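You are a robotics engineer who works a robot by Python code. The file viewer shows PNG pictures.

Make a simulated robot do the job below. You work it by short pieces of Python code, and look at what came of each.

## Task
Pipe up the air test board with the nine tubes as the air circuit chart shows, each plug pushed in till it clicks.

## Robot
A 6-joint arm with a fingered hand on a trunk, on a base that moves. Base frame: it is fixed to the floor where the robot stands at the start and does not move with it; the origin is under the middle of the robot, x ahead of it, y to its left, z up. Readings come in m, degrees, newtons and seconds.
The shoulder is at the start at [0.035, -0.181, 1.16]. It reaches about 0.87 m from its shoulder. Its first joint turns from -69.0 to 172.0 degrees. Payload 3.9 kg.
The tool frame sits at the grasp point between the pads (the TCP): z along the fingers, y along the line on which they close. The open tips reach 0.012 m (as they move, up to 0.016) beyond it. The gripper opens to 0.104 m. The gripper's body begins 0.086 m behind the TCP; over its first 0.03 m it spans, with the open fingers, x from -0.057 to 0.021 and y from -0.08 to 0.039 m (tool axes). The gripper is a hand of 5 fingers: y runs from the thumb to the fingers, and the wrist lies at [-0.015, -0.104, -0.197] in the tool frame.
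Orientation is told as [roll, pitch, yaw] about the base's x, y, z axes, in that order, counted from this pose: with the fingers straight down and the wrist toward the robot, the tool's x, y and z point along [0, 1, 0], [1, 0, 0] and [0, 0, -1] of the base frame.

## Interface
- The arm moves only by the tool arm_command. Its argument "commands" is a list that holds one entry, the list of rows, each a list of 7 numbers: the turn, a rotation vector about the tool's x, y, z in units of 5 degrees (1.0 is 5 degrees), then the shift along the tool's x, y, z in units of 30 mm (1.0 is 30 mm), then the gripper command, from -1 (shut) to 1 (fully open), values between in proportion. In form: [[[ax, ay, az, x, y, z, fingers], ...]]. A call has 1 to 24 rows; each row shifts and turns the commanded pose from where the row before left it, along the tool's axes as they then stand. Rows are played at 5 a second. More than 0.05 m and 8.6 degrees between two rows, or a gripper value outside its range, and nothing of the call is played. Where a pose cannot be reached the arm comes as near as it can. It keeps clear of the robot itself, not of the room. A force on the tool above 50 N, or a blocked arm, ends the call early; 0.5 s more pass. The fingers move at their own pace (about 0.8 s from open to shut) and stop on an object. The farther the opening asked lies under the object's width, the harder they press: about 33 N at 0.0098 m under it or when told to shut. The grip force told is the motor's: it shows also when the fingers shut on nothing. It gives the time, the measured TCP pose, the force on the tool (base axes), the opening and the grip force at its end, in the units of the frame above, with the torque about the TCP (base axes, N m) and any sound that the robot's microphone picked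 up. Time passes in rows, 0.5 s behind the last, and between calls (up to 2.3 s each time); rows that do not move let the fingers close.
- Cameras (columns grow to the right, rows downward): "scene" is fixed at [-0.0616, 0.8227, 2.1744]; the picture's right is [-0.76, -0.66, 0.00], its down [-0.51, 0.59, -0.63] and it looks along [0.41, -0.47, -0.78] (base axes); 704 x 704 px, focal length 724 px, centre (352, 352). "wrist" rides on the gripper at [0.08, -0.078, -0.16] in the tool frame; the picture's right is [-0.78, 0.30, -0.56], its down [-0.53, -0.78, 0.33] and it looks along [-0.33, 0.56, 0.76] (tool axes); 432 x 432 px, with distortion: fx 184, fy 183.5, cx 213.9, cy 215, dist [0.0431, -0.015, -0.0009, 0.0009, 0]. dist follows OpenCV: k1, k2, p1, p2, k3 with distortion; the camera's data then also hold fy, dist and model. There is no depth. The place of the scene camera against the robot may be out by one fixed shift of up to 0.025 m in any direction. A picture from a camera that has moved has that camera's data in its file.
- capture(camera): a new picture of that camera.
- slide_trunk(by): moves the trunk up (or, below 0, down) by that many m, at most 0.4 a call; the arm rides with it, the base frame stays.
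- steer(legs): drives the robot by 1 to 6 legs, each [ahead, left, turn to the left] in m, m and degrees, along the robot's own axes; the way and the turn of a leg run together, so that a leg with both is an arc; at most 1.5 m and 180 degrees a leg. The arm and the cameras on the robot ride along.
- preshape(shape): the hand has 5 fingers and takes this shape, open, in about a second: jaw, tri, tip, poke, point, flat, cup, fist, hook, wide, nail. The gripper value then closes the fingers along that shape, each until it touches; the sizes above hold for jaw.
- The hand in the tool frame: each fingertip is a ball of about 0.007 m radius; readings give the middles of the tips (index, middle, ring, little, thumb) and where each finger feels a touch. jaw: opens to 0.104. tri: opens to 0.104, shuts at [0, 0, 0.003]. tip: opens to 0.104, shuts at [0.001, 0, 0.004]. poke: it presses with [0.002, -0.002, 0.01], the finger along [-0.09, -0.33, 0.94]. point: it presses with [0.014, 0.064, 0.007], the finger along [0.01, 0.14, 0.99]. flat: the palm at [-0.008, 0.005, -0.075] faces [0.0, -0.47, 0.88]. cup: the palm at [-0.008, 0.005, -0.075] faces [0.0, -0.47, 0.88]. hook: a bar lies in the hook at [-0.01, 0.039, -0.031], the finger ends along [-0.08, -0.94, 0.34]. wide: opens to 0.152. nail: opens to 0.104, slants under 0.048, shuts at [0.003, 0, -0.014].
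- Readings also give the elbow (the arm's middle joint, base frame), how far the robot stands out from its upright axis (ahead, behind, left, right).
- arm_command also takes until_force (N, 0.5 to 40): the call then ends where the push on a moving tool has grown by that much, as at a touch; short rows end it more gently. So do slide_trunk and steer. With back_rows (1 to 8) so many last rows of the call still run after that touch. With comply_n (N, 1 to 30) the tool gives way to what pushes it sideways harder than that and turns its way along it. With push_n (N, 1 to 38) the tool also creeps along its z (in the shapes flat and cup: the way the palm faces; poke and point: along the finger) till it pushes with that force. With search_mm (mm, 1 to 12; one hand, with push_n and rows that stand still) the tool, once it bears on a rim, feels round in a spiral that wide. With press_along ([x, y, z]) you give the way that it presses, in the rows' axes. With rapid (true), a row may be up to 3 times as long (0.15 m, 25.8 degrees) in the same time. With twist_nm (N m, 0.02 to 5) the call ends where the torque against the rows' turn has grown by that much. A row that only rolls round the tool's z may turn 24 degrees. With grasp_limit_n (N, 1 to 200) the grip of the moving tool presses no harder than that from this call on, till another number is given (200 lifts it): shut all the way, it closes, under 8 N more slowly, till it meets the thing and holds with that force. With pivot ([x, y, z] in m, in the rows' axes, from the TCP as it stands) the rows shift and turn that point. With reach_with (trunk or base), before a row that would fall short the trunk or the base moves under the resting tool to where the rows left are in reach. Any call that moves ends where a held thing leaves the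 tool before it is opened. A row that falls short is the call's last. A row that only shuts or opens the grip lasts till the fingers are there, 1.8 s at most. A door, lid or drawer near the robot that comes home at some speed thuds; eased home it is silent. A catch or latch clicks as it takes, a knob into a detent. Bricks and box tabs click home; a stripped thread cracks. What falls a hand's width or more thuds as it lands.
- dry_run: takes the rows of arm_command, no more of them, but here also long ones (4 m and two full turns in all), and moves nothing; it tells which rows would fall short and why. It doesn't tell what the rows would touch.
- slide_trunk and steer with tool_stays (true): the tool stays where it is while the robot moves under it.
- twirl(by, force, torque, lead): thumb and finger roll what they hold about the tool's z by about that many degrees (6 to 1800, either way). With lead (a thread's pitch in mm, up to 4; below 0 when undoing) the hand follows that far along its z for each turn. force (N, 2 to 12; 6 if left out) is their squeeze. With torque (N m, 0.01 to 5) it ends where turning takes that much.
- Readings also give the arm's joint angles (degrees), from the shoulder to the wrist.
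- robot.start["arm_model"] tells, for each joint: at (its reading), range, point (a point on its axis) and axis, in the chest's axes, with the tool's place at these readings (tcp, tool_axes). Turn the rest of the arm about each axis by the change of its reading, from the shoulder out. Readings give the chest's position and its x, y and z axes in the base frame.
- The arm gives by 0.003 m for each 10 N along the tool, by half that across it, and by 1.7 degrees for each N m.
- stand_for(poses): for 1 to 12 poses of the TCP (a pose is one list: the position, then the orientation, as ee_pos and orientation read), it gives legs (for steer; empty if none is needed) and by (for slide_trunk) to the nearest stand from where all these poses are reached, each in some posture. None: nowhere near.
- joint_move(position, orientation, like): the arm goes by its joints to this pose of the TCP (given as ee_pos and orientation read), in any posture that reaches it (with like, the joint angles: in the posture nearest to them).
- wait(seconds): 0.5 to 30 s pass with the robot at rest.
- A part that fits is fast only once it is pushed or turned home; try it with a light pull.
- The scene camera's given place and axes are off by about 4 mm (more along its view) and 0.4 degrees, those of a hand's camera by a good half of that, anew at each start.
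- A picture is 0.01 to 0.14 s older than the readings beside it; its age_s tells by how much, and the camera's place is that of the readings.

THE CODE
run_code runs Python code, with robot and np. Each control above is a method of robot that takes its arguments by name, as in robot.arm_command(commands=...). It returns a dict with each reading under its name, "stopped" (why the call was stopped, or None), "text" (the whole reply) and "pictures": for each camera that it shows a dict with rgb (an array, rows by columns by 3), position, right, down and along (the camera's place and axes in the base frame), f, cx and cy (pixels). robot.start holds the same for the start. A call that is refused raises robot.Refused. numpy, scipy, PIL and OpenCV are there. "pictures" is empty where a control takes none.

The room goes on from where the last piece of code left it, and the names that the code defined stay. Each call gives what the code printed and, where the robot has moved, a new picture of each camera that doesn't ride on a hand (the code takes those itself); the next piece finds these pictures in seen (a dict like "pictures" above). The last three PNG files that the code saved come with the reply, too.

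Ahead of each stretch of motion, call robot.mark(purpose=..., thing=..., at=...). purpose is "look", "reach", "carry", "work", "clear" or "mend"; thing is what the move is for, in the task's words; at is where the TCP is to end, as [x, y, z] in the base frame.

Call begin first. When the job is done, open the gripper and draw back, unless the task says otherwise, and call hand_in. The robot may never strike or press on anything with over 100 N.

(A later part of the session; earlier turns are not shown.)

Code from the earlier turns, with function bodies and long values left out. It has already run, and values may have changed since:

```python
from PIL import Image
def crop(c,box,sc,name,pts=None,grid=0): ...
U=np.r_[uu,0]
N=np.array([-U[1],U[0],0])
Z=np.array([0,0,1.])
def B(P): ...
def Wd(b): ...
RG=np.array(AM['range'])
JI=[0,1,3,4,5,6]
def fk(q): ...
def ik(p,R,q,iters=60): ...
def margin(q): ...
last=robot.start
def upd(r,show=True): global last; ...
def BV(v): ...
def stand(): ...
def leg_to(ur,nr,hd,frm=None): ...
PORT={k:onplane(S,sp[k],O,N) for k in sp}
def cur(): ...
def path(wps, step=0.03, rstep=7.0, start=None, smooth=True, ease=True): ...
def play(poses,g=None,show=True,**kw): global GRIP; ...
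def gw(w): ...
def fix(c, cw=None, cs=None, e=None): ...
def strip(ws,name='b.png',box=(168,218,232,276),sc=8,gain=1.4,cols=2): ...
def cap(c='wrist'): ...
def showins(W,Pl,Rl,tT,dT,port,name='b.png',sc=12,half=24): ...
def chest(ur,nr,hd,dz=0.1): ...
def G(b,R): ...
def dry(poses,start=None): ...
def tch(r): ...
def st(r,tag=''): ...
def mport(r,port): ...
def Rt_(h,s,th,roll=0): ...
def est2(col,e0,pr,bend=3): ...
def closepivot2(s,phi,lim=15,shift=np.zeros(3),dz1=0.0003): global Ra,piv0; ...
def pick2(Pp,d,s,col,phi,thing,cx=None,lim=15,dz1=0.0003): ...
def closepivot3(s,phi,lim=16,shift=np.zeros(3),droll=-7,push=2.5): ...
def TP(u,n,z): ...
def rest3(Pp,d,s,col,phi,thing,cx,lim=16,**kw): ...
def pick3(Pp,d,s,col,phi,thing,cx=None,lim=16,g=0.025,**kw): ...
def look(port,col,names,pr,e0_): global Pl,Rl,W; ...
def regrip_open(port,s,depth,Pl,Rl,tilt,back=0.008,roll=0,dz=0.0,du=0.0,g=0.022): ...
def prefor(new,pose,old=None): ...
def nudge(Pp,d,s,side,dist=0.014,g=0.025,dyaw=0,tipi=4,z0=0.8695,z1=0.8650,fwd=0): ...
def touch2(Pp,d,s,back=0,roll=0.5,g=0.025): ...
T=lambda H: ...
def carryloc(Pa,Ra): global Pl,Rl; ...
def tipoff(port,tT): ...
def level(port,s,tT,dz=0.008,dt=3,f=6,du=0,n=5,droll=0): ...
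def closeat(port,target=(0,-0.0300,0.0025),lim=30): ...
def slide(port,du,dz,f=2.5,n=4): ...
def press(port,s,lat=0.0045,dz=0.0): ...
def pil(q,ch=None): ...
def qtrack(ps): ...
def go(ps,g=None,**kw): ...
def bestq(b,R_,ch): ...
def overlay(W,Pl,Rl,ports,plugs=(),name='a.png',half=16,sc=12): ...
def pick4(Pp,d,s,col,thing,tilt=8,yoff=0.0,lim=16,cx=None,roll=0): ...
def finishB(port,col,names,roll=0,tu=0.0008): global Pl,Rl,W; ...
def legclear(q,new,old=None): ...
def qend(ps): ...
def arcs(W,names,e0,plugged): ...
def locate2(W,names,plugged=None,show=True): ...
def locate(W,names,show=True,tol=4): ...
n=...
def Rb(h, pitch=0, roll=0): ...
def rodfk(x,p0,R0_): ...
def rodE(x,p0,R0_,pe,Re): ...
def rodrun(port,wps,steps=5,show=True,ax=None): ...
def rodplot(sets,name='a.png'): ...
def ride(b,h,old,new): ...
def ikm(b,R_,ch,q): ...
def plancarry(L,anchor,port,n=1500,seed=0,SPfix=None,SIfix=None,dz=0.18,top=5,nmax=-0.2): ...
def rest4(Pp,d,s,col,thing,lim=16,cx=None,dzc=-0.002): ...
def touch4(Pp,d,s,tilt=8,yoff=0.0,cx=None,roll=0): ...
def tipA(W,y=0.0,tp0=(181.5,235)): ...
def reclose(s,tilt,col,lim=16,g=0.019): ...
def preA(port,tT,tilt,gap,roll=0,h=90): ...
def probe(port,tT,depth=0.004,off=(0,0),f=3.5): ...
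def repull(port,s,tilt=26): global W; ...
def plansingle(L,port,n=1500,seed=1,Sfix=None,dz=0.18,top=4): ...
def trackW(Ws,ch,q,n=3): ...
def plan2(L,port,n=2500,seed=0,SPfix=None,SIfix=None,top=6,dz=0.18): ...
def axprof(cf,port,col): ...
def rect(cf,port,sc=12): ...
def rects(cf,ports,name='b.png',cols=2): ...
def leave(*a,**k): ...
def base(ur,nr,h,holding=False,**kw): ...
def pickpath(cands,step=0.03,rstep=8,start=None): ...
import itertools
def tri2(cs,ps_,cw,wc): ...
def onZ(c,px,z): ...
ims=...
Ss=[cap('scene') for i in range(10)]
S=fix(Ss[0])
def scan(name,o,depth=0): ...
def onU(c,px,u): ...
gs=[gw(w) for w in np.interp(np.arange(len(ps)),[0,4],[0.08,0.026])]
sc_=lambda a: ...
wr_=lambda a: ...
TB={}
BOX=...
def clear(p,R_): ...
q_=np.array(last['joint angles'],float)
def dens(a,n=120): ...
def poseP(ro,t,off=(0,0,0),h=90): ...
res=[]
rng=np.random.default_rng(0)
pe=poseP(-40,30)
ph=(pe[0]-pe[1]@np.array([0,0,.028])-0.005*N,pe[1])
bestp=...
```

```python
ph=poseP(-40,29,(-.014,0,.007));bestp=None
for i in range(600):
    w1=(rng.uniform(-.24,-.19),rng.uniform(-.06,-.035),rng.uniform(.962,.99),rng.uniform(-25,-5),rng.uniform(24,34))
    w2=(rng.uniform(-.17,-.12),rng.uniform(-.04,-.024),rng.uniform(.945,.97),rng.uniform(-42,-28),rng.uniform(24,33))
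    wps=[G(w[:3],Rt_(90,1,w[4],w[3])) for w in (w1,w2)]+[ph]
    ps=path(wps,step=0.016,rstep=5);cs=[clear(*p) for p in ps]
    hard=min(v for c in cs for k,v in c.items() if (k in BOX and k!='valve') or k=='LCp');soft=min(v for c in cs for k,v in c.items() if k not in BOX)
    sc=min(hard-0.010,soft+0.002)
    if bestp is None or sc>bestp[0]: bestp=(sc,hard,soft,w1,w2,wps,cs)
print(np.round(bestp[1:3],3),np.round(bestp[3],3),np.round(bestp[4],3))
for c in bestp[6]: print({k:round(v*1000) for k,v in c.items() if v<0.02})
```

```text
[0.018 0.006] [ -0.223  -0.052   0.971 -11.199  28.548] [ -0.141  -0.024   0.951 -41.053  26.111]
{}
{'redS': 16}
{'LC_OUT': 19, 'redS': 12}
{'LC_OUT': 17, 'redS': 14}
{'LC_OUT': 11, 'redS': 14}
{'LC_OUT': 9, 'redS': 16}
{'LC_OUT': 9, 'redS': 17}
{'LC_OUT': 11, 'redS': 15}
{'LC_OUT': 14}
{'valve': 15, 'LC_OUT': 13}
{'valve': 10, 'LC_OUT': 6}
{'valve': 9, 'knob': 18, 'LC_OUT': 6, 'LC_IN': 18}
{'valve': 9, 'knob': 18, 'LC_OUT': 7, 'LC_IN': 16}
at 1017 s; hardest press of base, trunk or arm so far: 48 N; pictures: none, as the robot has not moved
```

```python
robot.mark(purpose='reach',thing='red tube plug at P',at=pe[0].tolist())
r=upd(robot.slide_trunk(by=-0.14,tool_stays=True));print(last['chest position'],pil(last['joint angles'])[1])
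ps=path(bestp[5],step=0.016,rstep=5);tr=qtrack(ps+[poseP(-40,29,(0,.006,0))]);print([t[2] for t in tr],tr[-1],dry(ps)[:80])
W=cap();Image.fromarray(W['rgb']).resize((864,864),Image.BICUBIC).save('a.png')
```

```text
t 1019.6 B [-0.2393 -0.0376  0.9848] o [28.1, -0.2, -76.1] F(u,n,z) [-0.5  0.3  0. ] w 0.0272 ff 0.1 q [ 50   6  73 -37 -96  96] | stop: None {'hardest press of base, trunk or arm so far': '48 N', 'stops so far': 3}
[0.1154, 0.3298, 1.2026] [-0.3493 -0.4081  0.9946]
[19, 21, 24, 27, 29, 30, 31, 30, 27, 28, 29, 29, 29, 26] ([42, 18, 51, -66, -68, 107], np.float64(0.0), 26, 0.629) every row is in reach
fingertips at the last pose, as now bent (base frame): [[0
at 1020 s; hardest press of base, trunk or arm so far: 48 N; pictures: scene, a.png
```

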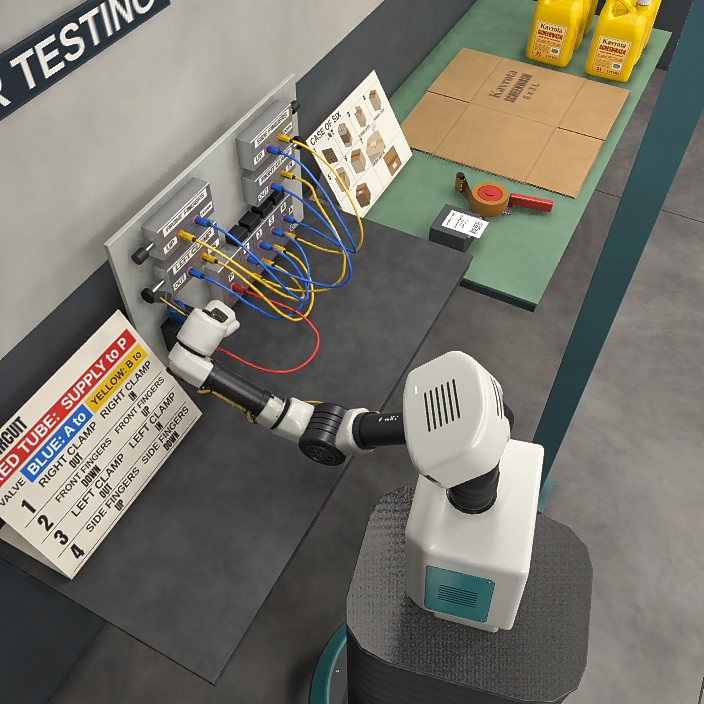

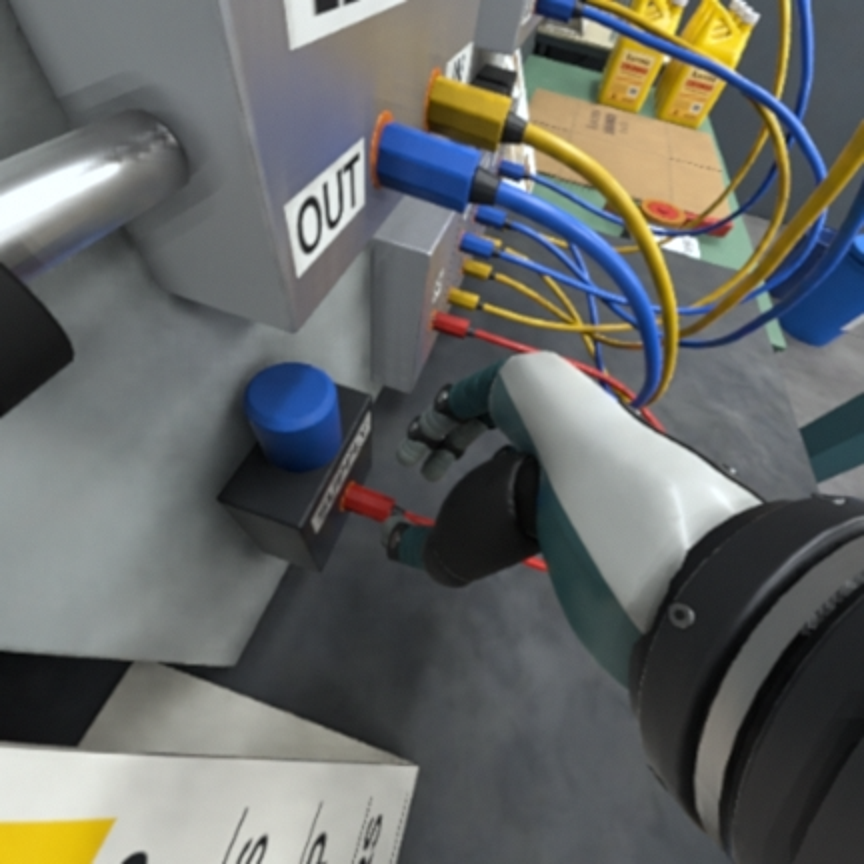

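```python
r=go(ps,gw(0.026),until_force=6);tch(r);mport(r,'P')
W=cap();Pl,Rl=cur();cf=fix(W);rects(cf,['P','1B'])
Image.fromarray(W['rgb']).resize((864,864),Image.BICUBIC).save('a.png')
```

```text
t 1027.1 B [-0.0922 -0.0254  0.9598] o [28.7, -39.9, -76.0] F(u,n,z) [-6.6 -0.6  2.3] w 0.0258 ff 0.1 q [ 41  16  56 -67 -71 104] | stop: stopped in row 13: the force on the tool changed by as much as was asked; the commanded pose now lies on the row's line, as far along as the tool got {'touch': [None, [-0.013, 0.0157, 0.0105], None, None, None], "joints allow a turn about the tool's z of": [60.0, -220.0], 'hardest press of base, trunk or arm so far': '48 N', 'stops so far': 3, 'stopped in row 13': "the force on the tool changed by as much as was asked; the commanded pose now lies on the row's line, as far along as the tool got"}
   tips [[8.2, 20.4, 4.2], [-9.2, 16.7, 3.2], [0.0, -20.6, 3.8]] touch [None, [-3.8, -1.0, 7.3], None]
   tcp-port [-22.3 -25.4   8.7] M_port [-0.06 -0.05 -0.18] o [28.7, -39.9, -76.0] t 1027.1 heard None
at 1027 s; hardest press of base, trunk or arm so far: 48 N; pictures: scene, b.png, a.png
```

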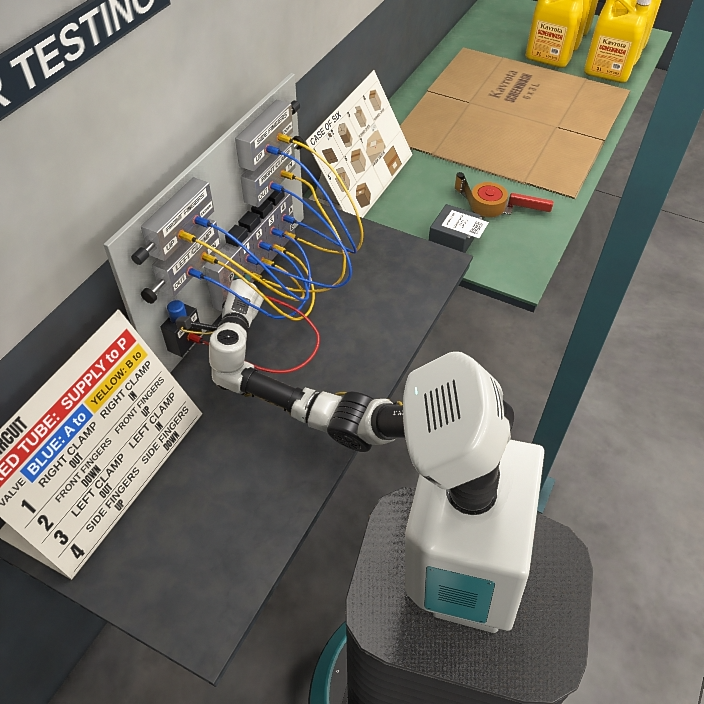

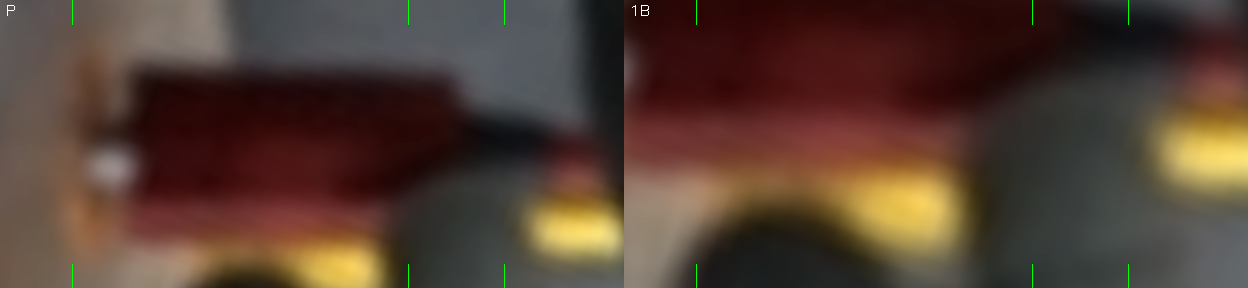

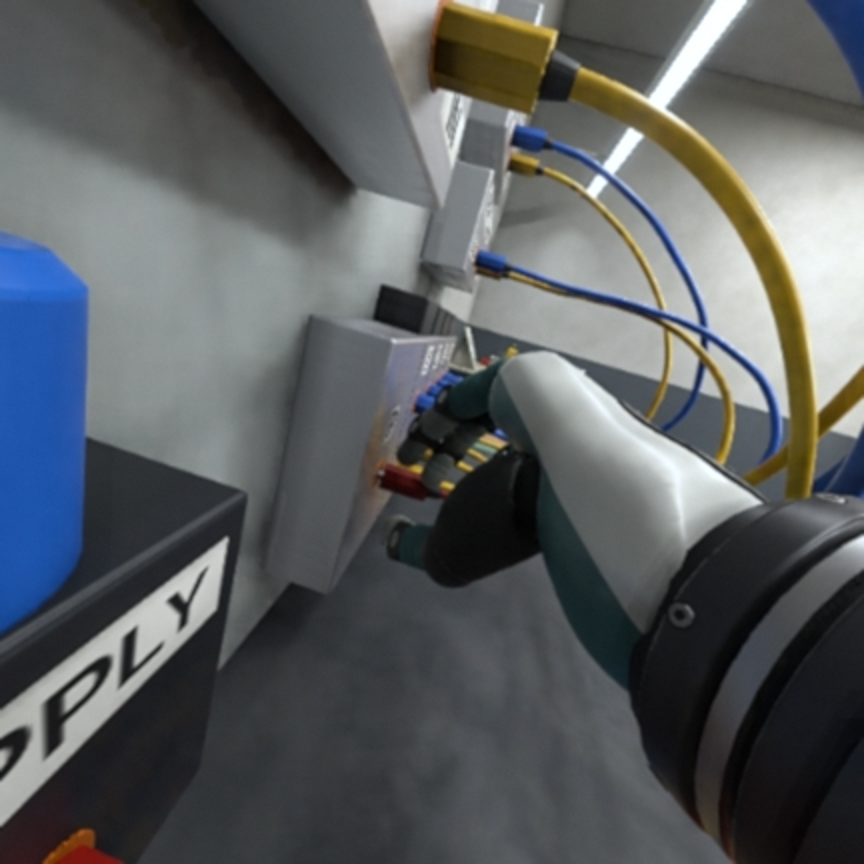

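```python
o_=cf['position'];v_=o_-PORT['P'];v_-=N*(v_@N);v_/=np.linalg.norm(v_);w_=np.cross(N,v_);print(BV(w_))
P,R=cur();pe=poseP(-40,29);pf=pe[0]+0.0012*w_-0.0005*N;print(BV(pf-PORT['P'])*1000, R.T@(pf-P)*1000)
dl=R.T@(pf-P)
ps=[(P+R@np.array([0,.004,-.004]),R),(P+R@np.array([dl[0]*.3,dl[1]+.003,0]),R),(P+R@np.array([dl[0]*.7,dl[1]+.002,dl[2]*.55]),pe[1]),(pf,pe[1])]
r=go(ps,gw(0.026),until_force=8);tch(r);mport(r,'P')
W=cap();Pl,Rl=cur()
tT_=Rl.T@(PORT['P']+0.011*N-Pl);showins(W,Pl,Rl,tT_,Rl.T@N,'P',half=32,sc=9)
```

```text
[0.4278 0.     0.9039]
[ -1.1837 -25.7938   3.885 ] [-8.702  13.1243 14.8281]
t 1029.7 B [-0.0702 -0.0247  0.9524] o [28.7, -40.3, -76.1] F(u,n,z) [0.2 0.4 0.2] w 0.0271 ff 0.2 q [ 41  18  54 -66 -69 106] | stop: None {"joints allow a turn about the tool's z of": [60.0, -210.0], 'hardest press of base, trunk or arm so far': '48 N', 'stops so far': 3}
   tips [[8.2, 20.4, 4.2], [-8.8, 20.8, 4.0], [0.0, -20.6, 3.8]] touch [None, None, None]
   tcp-port [ -0.3 -24.7   1.3] M_port [-0.03 -0.02 -0.02] o [28.7, -40.3, -76.1] t 1029.7 heard None
at 1030 s; hardest press of base, trunk or arm so far: 48 N; pictures: scene, b.png
```

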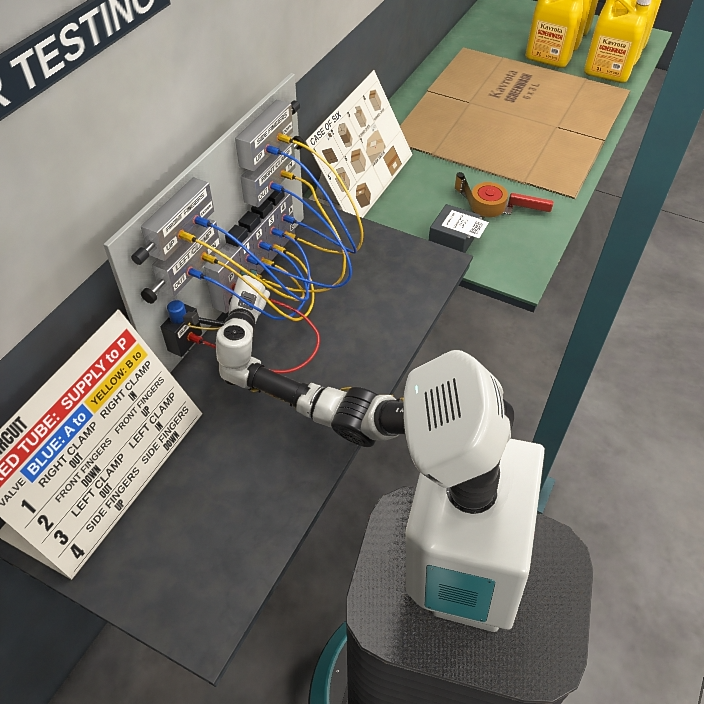

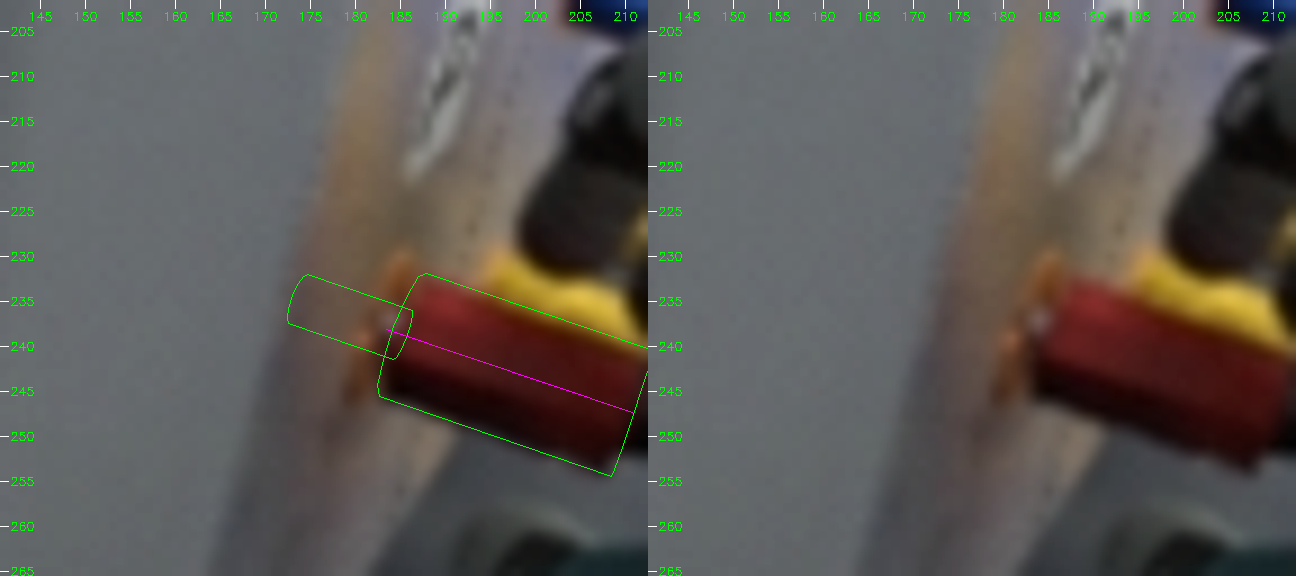

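```python
robot.mark(purpose='work',thing='red tube plug at P: press fully home',at=(PORT['P']-0.021*N+0.003*Z).tolist())
r=closeat('P',(-0.0014,-0.0252,0.0026))
W1=cap();strip([W,W1],box=(168,218,232,276),gain=1.8)
```

```text
close z 0.9545 w 7.6 ff 24.1 F [ 0.7 -2.5  1.1]  
   tips [[8.5, 12.4, 5.3], [-9.9, 7.7, 1.6], [0.3, -12.0, 2.1]] touch [[1.2, -4.7, -0.8], [2.7, -2.3, 2.2], [0.1, 5.2, -0.4]]
   tcp-port [ -0.8 -26.6   3.4] M_port [ 0.02 -0.01 -0.03] o [28.8, -40.3, -76.3] t 1031.5 heard None
at 1032 s; hardest press of base, trunk or arm so far: 48 N; pictures: scene, b.png
```

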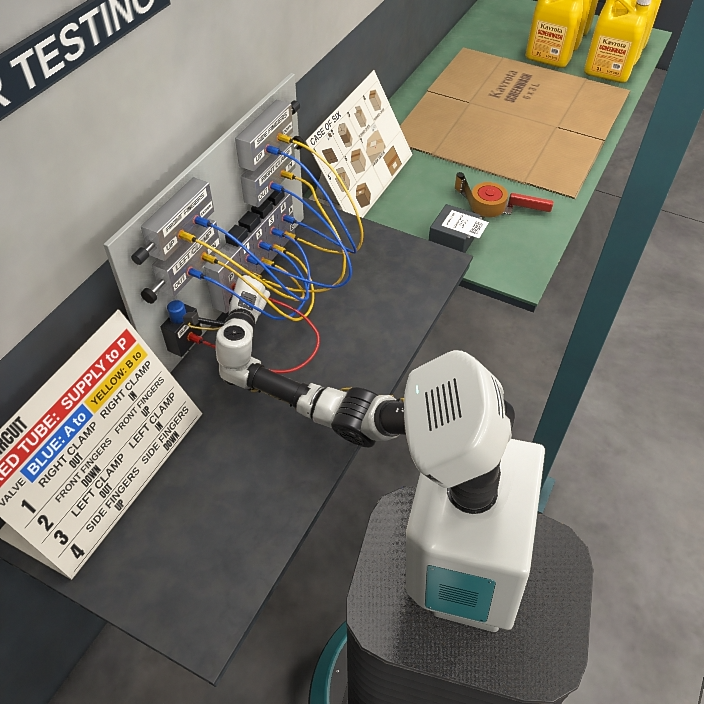

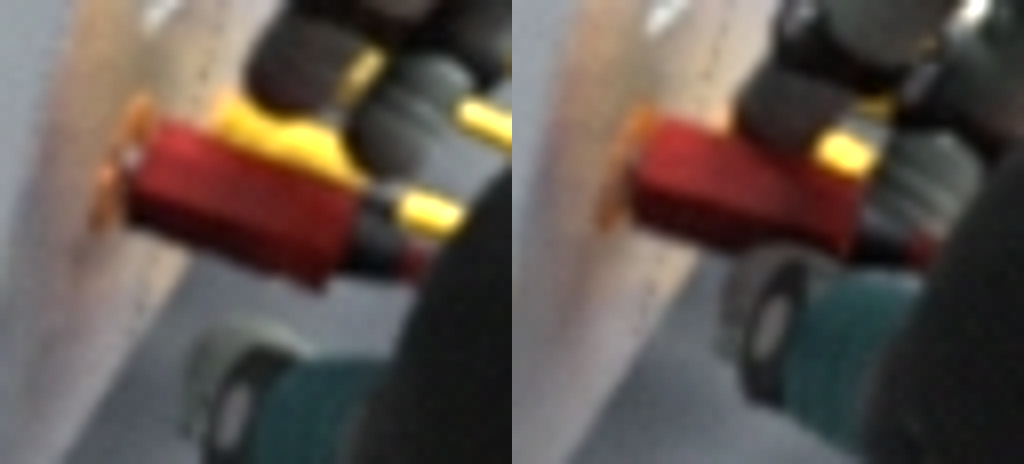

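```python
P,R=cur();k=np.minimum(np.arange(1,8)/6,1);lat=-R[:,1]*0.002
r=play([(P+lat*a,R) for a in k],-1,push_n=21,press_along=(R.T@N).tolist(),show=False);st(r,'home');mport(r,'P');print(r.get('touch'))
W2=cap();strip([W1,W2],box=(168,218,232,276),gain=1.8)
```

```text
home z 0.9534 w 2.5 ff 30.1 F [  0.5 -19.1  -0.3]  
   tips [[7.9, 10.9, 5.1], [-9.4, 1.6, 1.4], [2.3, -11.8, 3.3]] touch [[0.1, -4.0, 0.0], [3.1, 0.2, 0.6], [0.5, 4.1, -0.9]]
   tcp-port [ -1.1 -24.8   2.3] M_port [0.09 0.02 0.04] o [28.4, -40.3, -76.5] t 1033.2 heard None
[[0.008, 0.0069, 0.0051], [-0.0063, 0.0018, 0.002], None, None, [0.0028, -0.0077, 0.0024]]
at 1033 s; hardest press of base, trunk or arm so far: 48 N; pictures: scene, b.png
```

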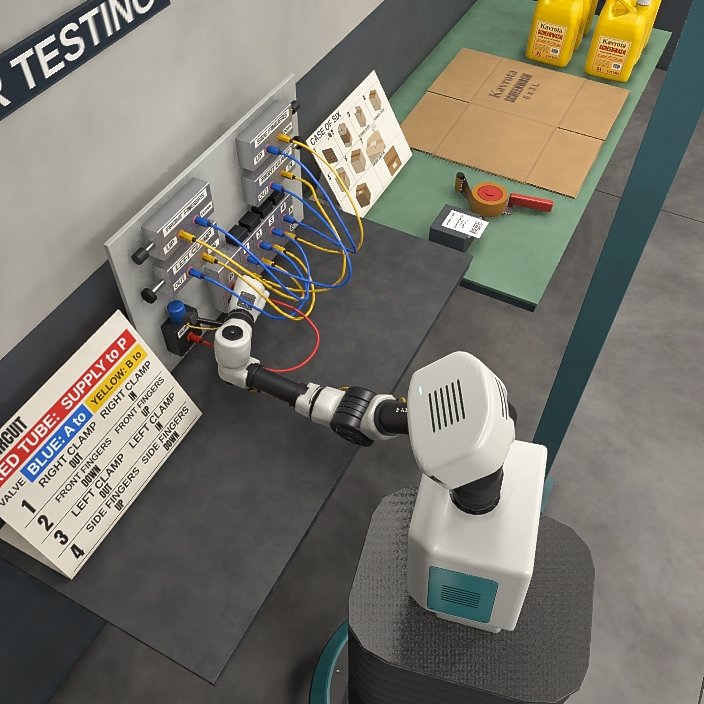

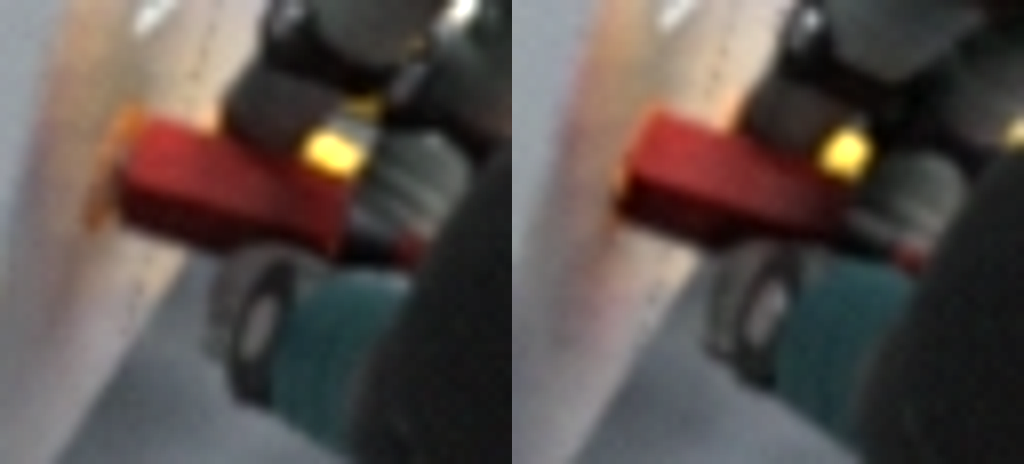

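```python
r=last;P,R=cur();F=BV(np.array(r['wrist_force']));v=(U*F[0]*0.0008+N*F[1]*0.00052+Z*F[2]*0.0005)
robot.mark(purpose='clear',thing='red tube plug at P',at=Wd([-.30,-.22,1.08]).tolist())
a1=(pf+R@np.array([.004,-.001,-.008]),R);a2=(pf+R@np.array([.009,-.006,-.019]),R);a3=poseP(-40,28,(-.04,0,.012));a4=G(bestp[4][:3],Rt_(90,1,bestp[4][4],bestp[4][3]))
ps2=[a1,a2]+path([a3,a4],step=0.016,rstep=5,start=a2)
for p in ps2: print({k:round(x*1000) for k,x in clear(*p).items() if x<0.016},np.round(BV(p[0]-PORT['P'])*1000))
ps=[(P+0.5*v,R),(P+0.9*v,R),(P+v,R),(P+v,R)]
r=play(ps,[-1,-1,gw(0.027),gw(0.027)],show=False);st(r,'open')
r=go(ps2,gw(0.027));tch(r)
Ws=[cap() for i in range(6)];cf=fix(Ws[0]);cf['rgb']=np.mean([w['rgb'] for w in Ws],0).astype(np.uint8)
rects(cf,['P','1A','1B','2A','2B','3A','RC_OUT','RC_IN'])
crop(cf,(130,60,300,290),5,'a.png')
```

```text
{'valve': 10, 'knob': 16, 'LC_OUT': 6, 'LC_IN': 16} [ -8. -26.  10.]
{'valve': 11, 'LC_OUT': 4, 'LC_IN': 13} [-19. -27.  16.]
{'valve': 10, 'LC_OUT': 2, 'LC_IN': 15} [-27. -26.  16.]
{'valve': 10, 'LC_OUT': 3} [-41. -26.  14.]
{'valve': 15, 'LC_OUT': 10} [-54. -26.  10.]
{'LC_OUT': 14} [-68. -26.   5.]
{'LC_OUT': 16} [-73. -26.   3.]
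open z 0.9528 w 27.2 ff 0.0 F [-0.5  0.4 -0.2]  
   tips [[9.0, 21.1, 3.5], [-9.8, 21.3, 3.7], [-1.0, -21.9, 2.7]] touch [None, None, None]
t 1037.1 B [-0.1428 -0.0257  0.9539] o [25.9, -41.1, -76.3] F(u,n,z) [-0.  -0.5 -0.4] w 0.0272 ff 0.0 q [ 44  10  52 -73 -76 105] | stop: None {"joints allow a turn about the tool's z of": [50.0, -220.0], 'hardest press of base, trunk or arm so far': '48 N', 'stops so far': 3}
   tips [[9.0, 21.1, 3.5], [-9.8, 21.3, 3.7], [-1.0, -21.9, 2.7]] touch [None, None, None]
at 1037 s; hardest press of base, trunk or arm so far: 48 N; pictures: scene, b.png, a.png
```

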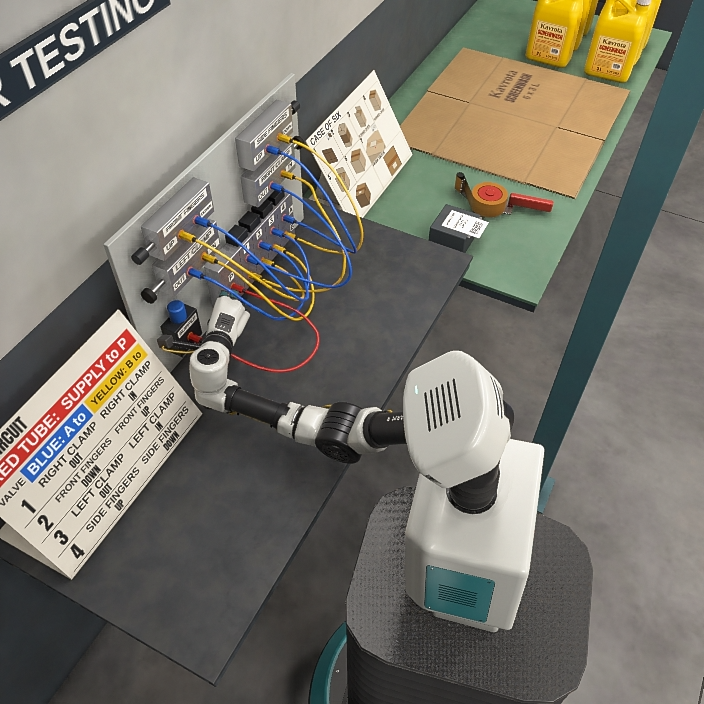

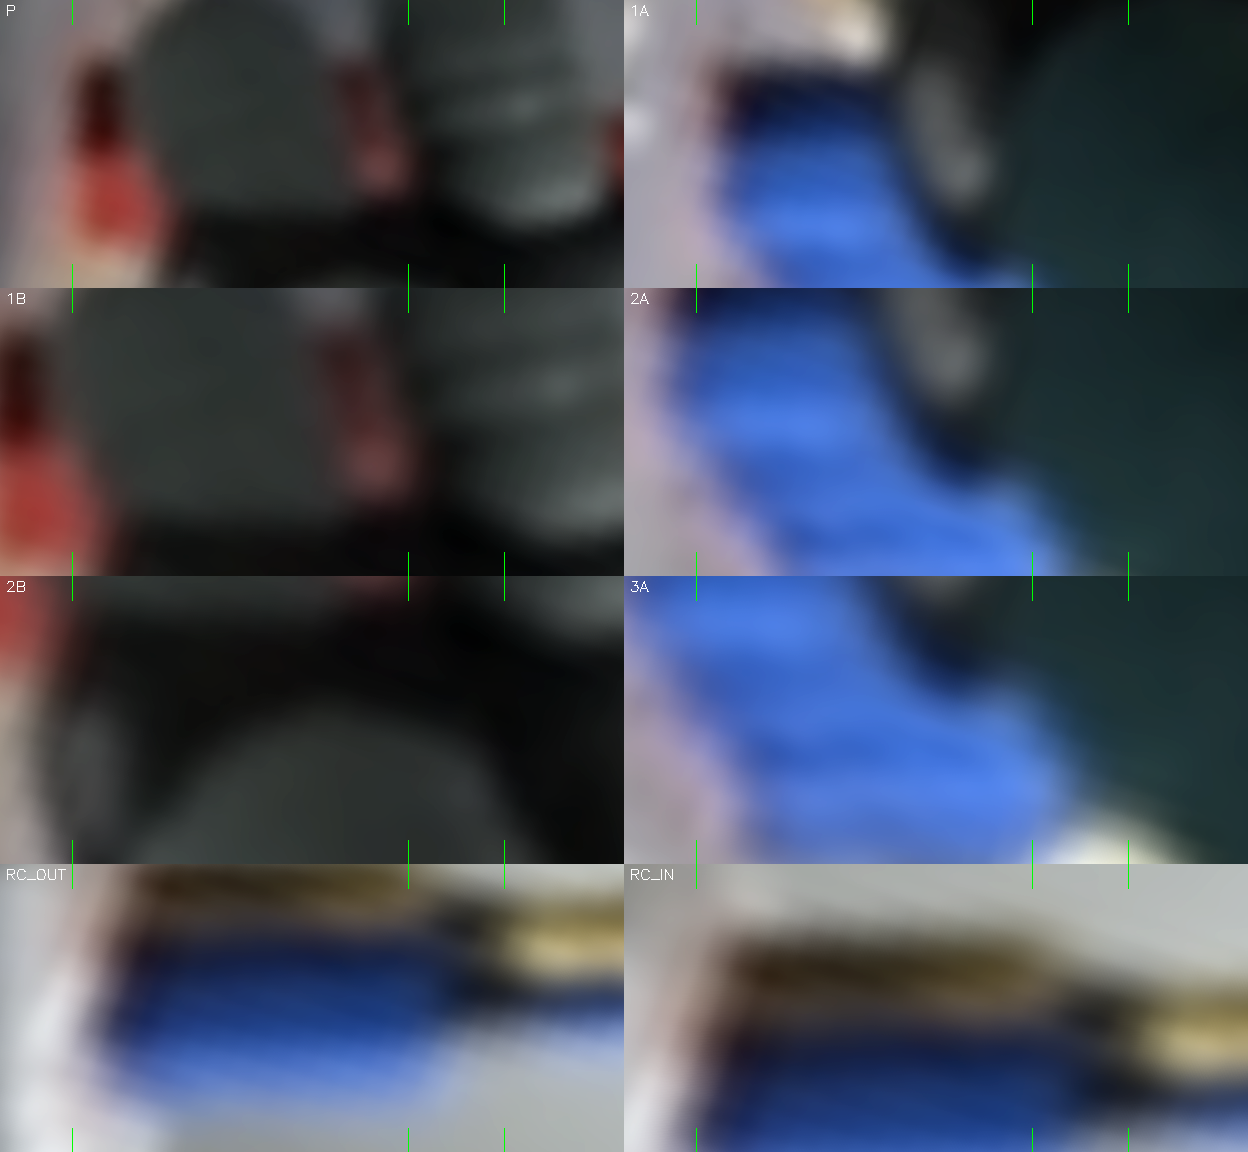

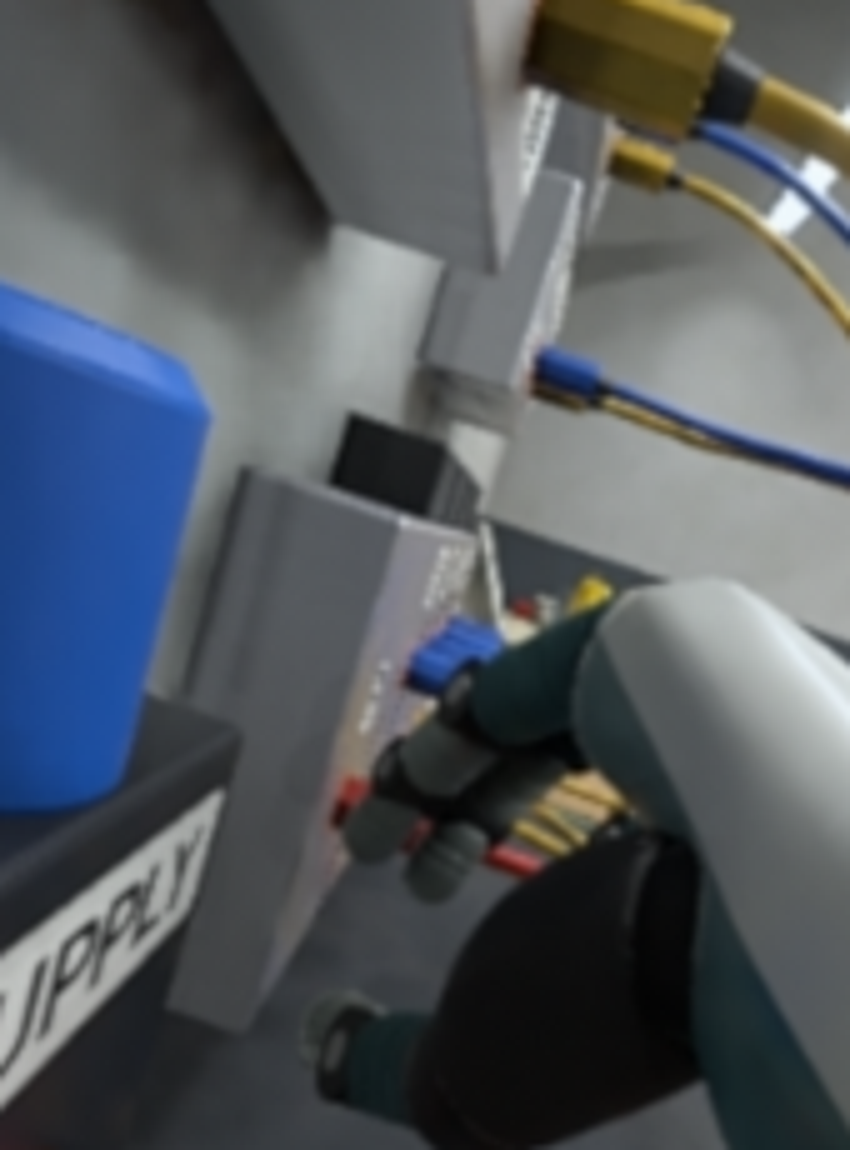

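```python
BOX.update({'card1':((-.77,-.09,.85),(-.35,.05,.92)),'card2':((-.77,-.055,.92),(-.35,.05,1.0)),'card3':((-.77,-.01,1.0),(-.35,.06,1.11))})
w1=bestp[3];g1=G(w1[:3],Rt_(90,1,w1[4],w1[3]))
o=pickpath([[g1,(-.275,-.11,1.0,h1,30),(u2,n2,z2,h2,t2)] for h1,u2,n2,z2,h2,t2 in itertools.product((102,110),(-.35,),(-.24,-.27),(1.03,),(135,150),(22,30))],step=0.022,rstep=6)
ps=o[4];cs=[clear(*p) for p in ps];print([min(c.items(),key=lambda x:x[1]) for c in cs][::2]);print(min(pil(q)[1][2] for q in [qend(ps)]))
assert o[0]>=8 and min(min(c.values()) for c in cs)>0.004
n=len(ps);gs=[gw(w) for w in np.interp(np.arange(n),[0,n-7,n-1],[0.027,0.027,0.104])]
robot.mark(purpose='clear',thing='air test board',at=ps[-1][0].tolist())
r=go(ps,gs)
Ss=[cap('scene') for i in range(8)];S=fix(Ss[0]);S['rgb']=np.mean([s['rgb'] for s in Ss],0).astype(np.uint8)
crop(S,(150,115,380,390),4.5,'a.png')
ims=[rect(S,k,sc=8) for k in ['SUP','P','1A','1B','2A','2B','3A','3B','4A','4B','LC_OUT','LC_IN','FF_DOWN','FF_UP','RC_OUT','RC_IN','SF_UP','SF_DOWN']]
Image.fromarray(np.vstack([np.hstack(ims[i:i+3]) for i in range(0,18,3)])).save('b.png')
W=cap();Image.fromarray(W['rgb']).resize((1080,1080),Image.BICUBIC).save('c.png')
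```

```text
(0, 0.634, 7) [(-0.275, -0.11, 1.0, 102, 30), (-0.35, -0.24, 1.03, 135, 30)] 17
(0, 0.634, 8) [(-0.275, -0.11, 1.0, 110, 30), (-0.35, -0.24, 1.03, 135, 30)] 17
(-99, 0.634, 7) [(-0.275, -0.11, 1.0, 102, 30), (-0.35, -0.24, 1.03, 135, 22)] 17
[('card3', 0.01118965459392034), ('LC_OUT', 0.008846861543893629), ('redS', 0.012268213190540032), ('LC_OUT', 0.02637622286065566), ('LC_OUT', 0.04161935332012661), ('LC_OUT', 0.06563204790548156), ('LC_OUT', 0.0978314450494502), ('LC_OUT', 0.13278822521743439), ('LC_OUT', 0.15874766998479362)]
0.9167235549602635
Traceback (most recent call last):
  File "code507", line 5, in <module>
    assert o[0]>=8 and min(min(c.values()) for c in cs)>0.004
           ^^^^^^^^^^^^^^^^^^^^^^^^^^^^^^^^^^^^^^^^^^^^^^^^^^
AssertionError
at 1037 s; hardest press of base, trunk or arm so far: 48 N; pictures: none, as the robot has not moved
```

```python
o=pickpath([[g1,(u2,n2,z2,h2,t2)] for u2,n2,z2,h2,t2 in itertools.product((-.27,-.285),(-.11,-.13),(1.0,),(100,112),(30,38))],step=0.022,rstep=6)
ps=o[4];cs=[clear(*p) for p in ps];print([min(c.items(),key=lambda x:x[1]) for c in cs][::2],pil(qend(ps))[1])
assert o[0]>=8 and min(min(c.values()) for c in cs)>0.004 and pil(qend(ps))[1][2]>0.95
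n=len(ps);gs=[gw(w) for w in np.interp(np.arange(n),[0,n-4,n-1],[0.027,0.027,0.06])]
robot.mark(purpose='clear',thing='air test board',at=ps[-1][0].tolist())
r=go(ps,gs)
W=cap();Image.fromarray(W['rgb']).resize((864,864),Image.BICUBIC).save('c.png')
```

```text
(18, 0.634, 8) [(-0.27, -0.11, 1.0, 100, 38)] 10
(19, 0.634, 8) [(-0.27, -0.11, 1.0, 112, 38)] 11
(18, 0.634, 7) [(-0.285, -0.11, 1.0, 100, 38)] 11
[('card3', 0.011206770808064152), ('LC_OUT', 0.008724050783942602), ('redS', 0.012315840136216564), ('LC_OUT', 0.025293705745770913), ('LC_OUT', 0.037470737380313514)] [-0.3502 -0.4782  0.9274]
Traceback (most recent call last):
  File "code508", line 3, in <module>
    assert o[0]>=8 and min(min(c.values()) for c in cs)>0.004 and pil(qend(ps))[1][2]>0.95
           ^^^^^^^^^^^^^^^^^^^^^^^^^^^^^^^^^^^^^^^^^^^^^^^^^^^^^^^^^^^^^^^^^^^^^^^^^^^^^^^
AssertionError
at 1037 s; hardest press of base, trunk or arm so far: 48 N; pictures: none, as the robot has not moved
```

```python
cand=[]
for u2,n2,z2,h2,t2 in itertools.product((-.265,-.28),(-.09,-.11),(1.02,1.05),(100,112),(28,33)):
    ps=path([g1,G((u2,n2,z2),Rt_(h2,1,t2))],step=0.022,rstep=6);tr=qtrack(ps)
    if max(t[1] for t in tr)>1: continue
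    cand.append((min(t[2] for t in tr),round(pil(qend(ps))[1][2],3),round(min(min(clear(*p).values()) for p in ps),3),(u2,n2,z2,h2,t2),ps))
cand=[c for c in cand if c[0]>=8 and c[2]>0.004];cand.sort(key=lambda c:-c[1]);print(*[c[:4] for c in cand[:6]],sep='\n')
c=cand[0];assert c[1]>0.965;ps=c[4]
n=len(ps);gs=[gw(w) for w in np.interp(np.arange(n),[0,n-3,n-1],[0.027,0.027,0.05])]
robot.mark(purpose='clear',thing='air test board',at=ps[-1][0].tolist())
r=go(ps,gs);print({k:round(v*1000) for k,v in clear(*cur()).items() if v<0.06})
W=cap();Image.fromarray(W['rgb']).resize((864,864),Image.BICUBIC).save('c.png')
```

```text
(8, np.float64(0.979), 0.009, (-0.265, -0.09, 1.05, 112, 28))
(9, np.float64(0.978), 0.009, (-0.28, -0.09, 1.05, 112, 28))
(11, np.float64(0.977), 0.009, (-0.28, -0.09, 1.05, 100, 33))
(10, np.float64(0.973), 0.009, (-0.265, -0.09, 1.05, 100, 33))
(10, np.float64(0.972), 0.009, (-0.28, -0.09, 1.02, 100, 28))
(10, np.float64(0.969), 0.009, (-0.265, -0.09, 1.02, 100, 28))
t 1039.7 B [-0.2626 -0.0917  1.0527] o [28.4, -0.3, -54.2] F(u,n,z) [ 0.1  0.7 -0.3] w 0.0466 ff 0.1 q [  46    8  100  -25 -106   71] | stop: None {"joints allow a turn about the tool's z of": [20.0, -180.0], 'hardest press of base, trunk or arm so far': '48 N', 'stops so far': 3}
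{'LC_OUT': 19, 'LC_IN': 57, 'LCp': 43}
at 1040 s; hardest press of base, trunk or arm so far: 48 N; pictures: scene, c.png
```

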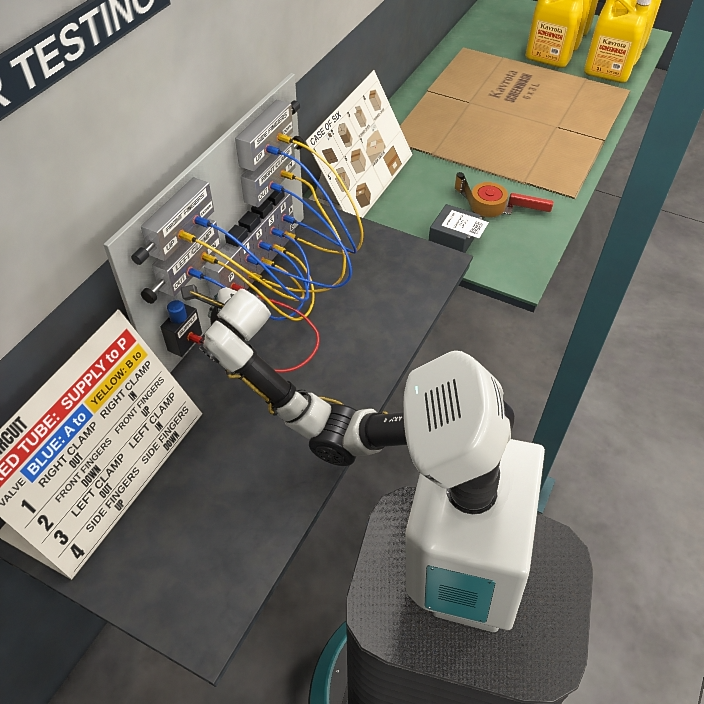

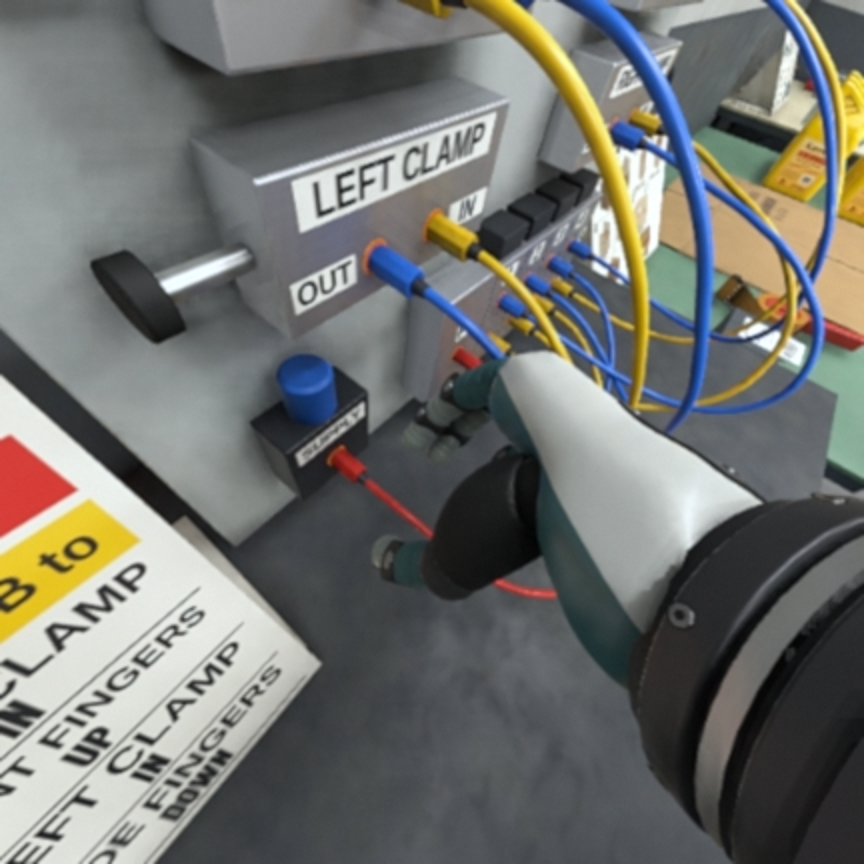

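```python
NEW=(-.43,-.93,21.0);b,hh=ride(tuple(B(cur()[0])),112,stand(),np.array(NEW));print(b,legclear(np.array(last['joint angles']),NEW))
robot.mark(purpose='clear',thing='air test board',at=Wd(b).tolist())
r=upd(robot.steer(legs=[leg_to(*NEW)]));print(stand(),r.get('heard'))
Ss=[cap('scene') for i in range(8)];S=fix(Ss[0]);S['rgb']=np.mean([s['rgb'] for s in Ss],0).astype(np.uint8)
crop(S,(150,115,380,390),4.5,'a.png')
ims=[rect(S,k,sc=8) for k in ['SUP','P','1A','1B','2A','2B','3A','3B','4A','4B','LC_OUT','LC_IN','FF_DOWN','FF_UP','RC_OUT','RC_IN','SF_UP','SF_DOWN']]
Image.fromarray(np.vstack([np.hstack(ims[i:i+3]) for i in range(0,18,3)])).save('b.png')
W=cap();Image.fromarray(W['rgb']).resize((1080,1080),Image.BICUBIC).save('c.png')
```

```text
(np.float64(-0.301), np.float64(-0.258), np.float64(1.0527)) [0.627, 0.61, 0.596, 0.583, 0.57]
t 1041.5 B [-0.304  -0.2543  1.0509] o [28.1, -0.2, -45.2] F(u,n,z) [-0.2  0.1 -0.7] w 0.0468 ff 0.0 q [  46    8  100  -25 -106   71] | stop: None {'hardest press of base, trunk or arm so far': '48 N', 'stops so far': 3}
[-0.4349 -0.9258 21.4323] None
at 1041 s; hardest press of base, trunk or arm so far: 48 N; pictures: scene, a.png, b.png, c.png
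```

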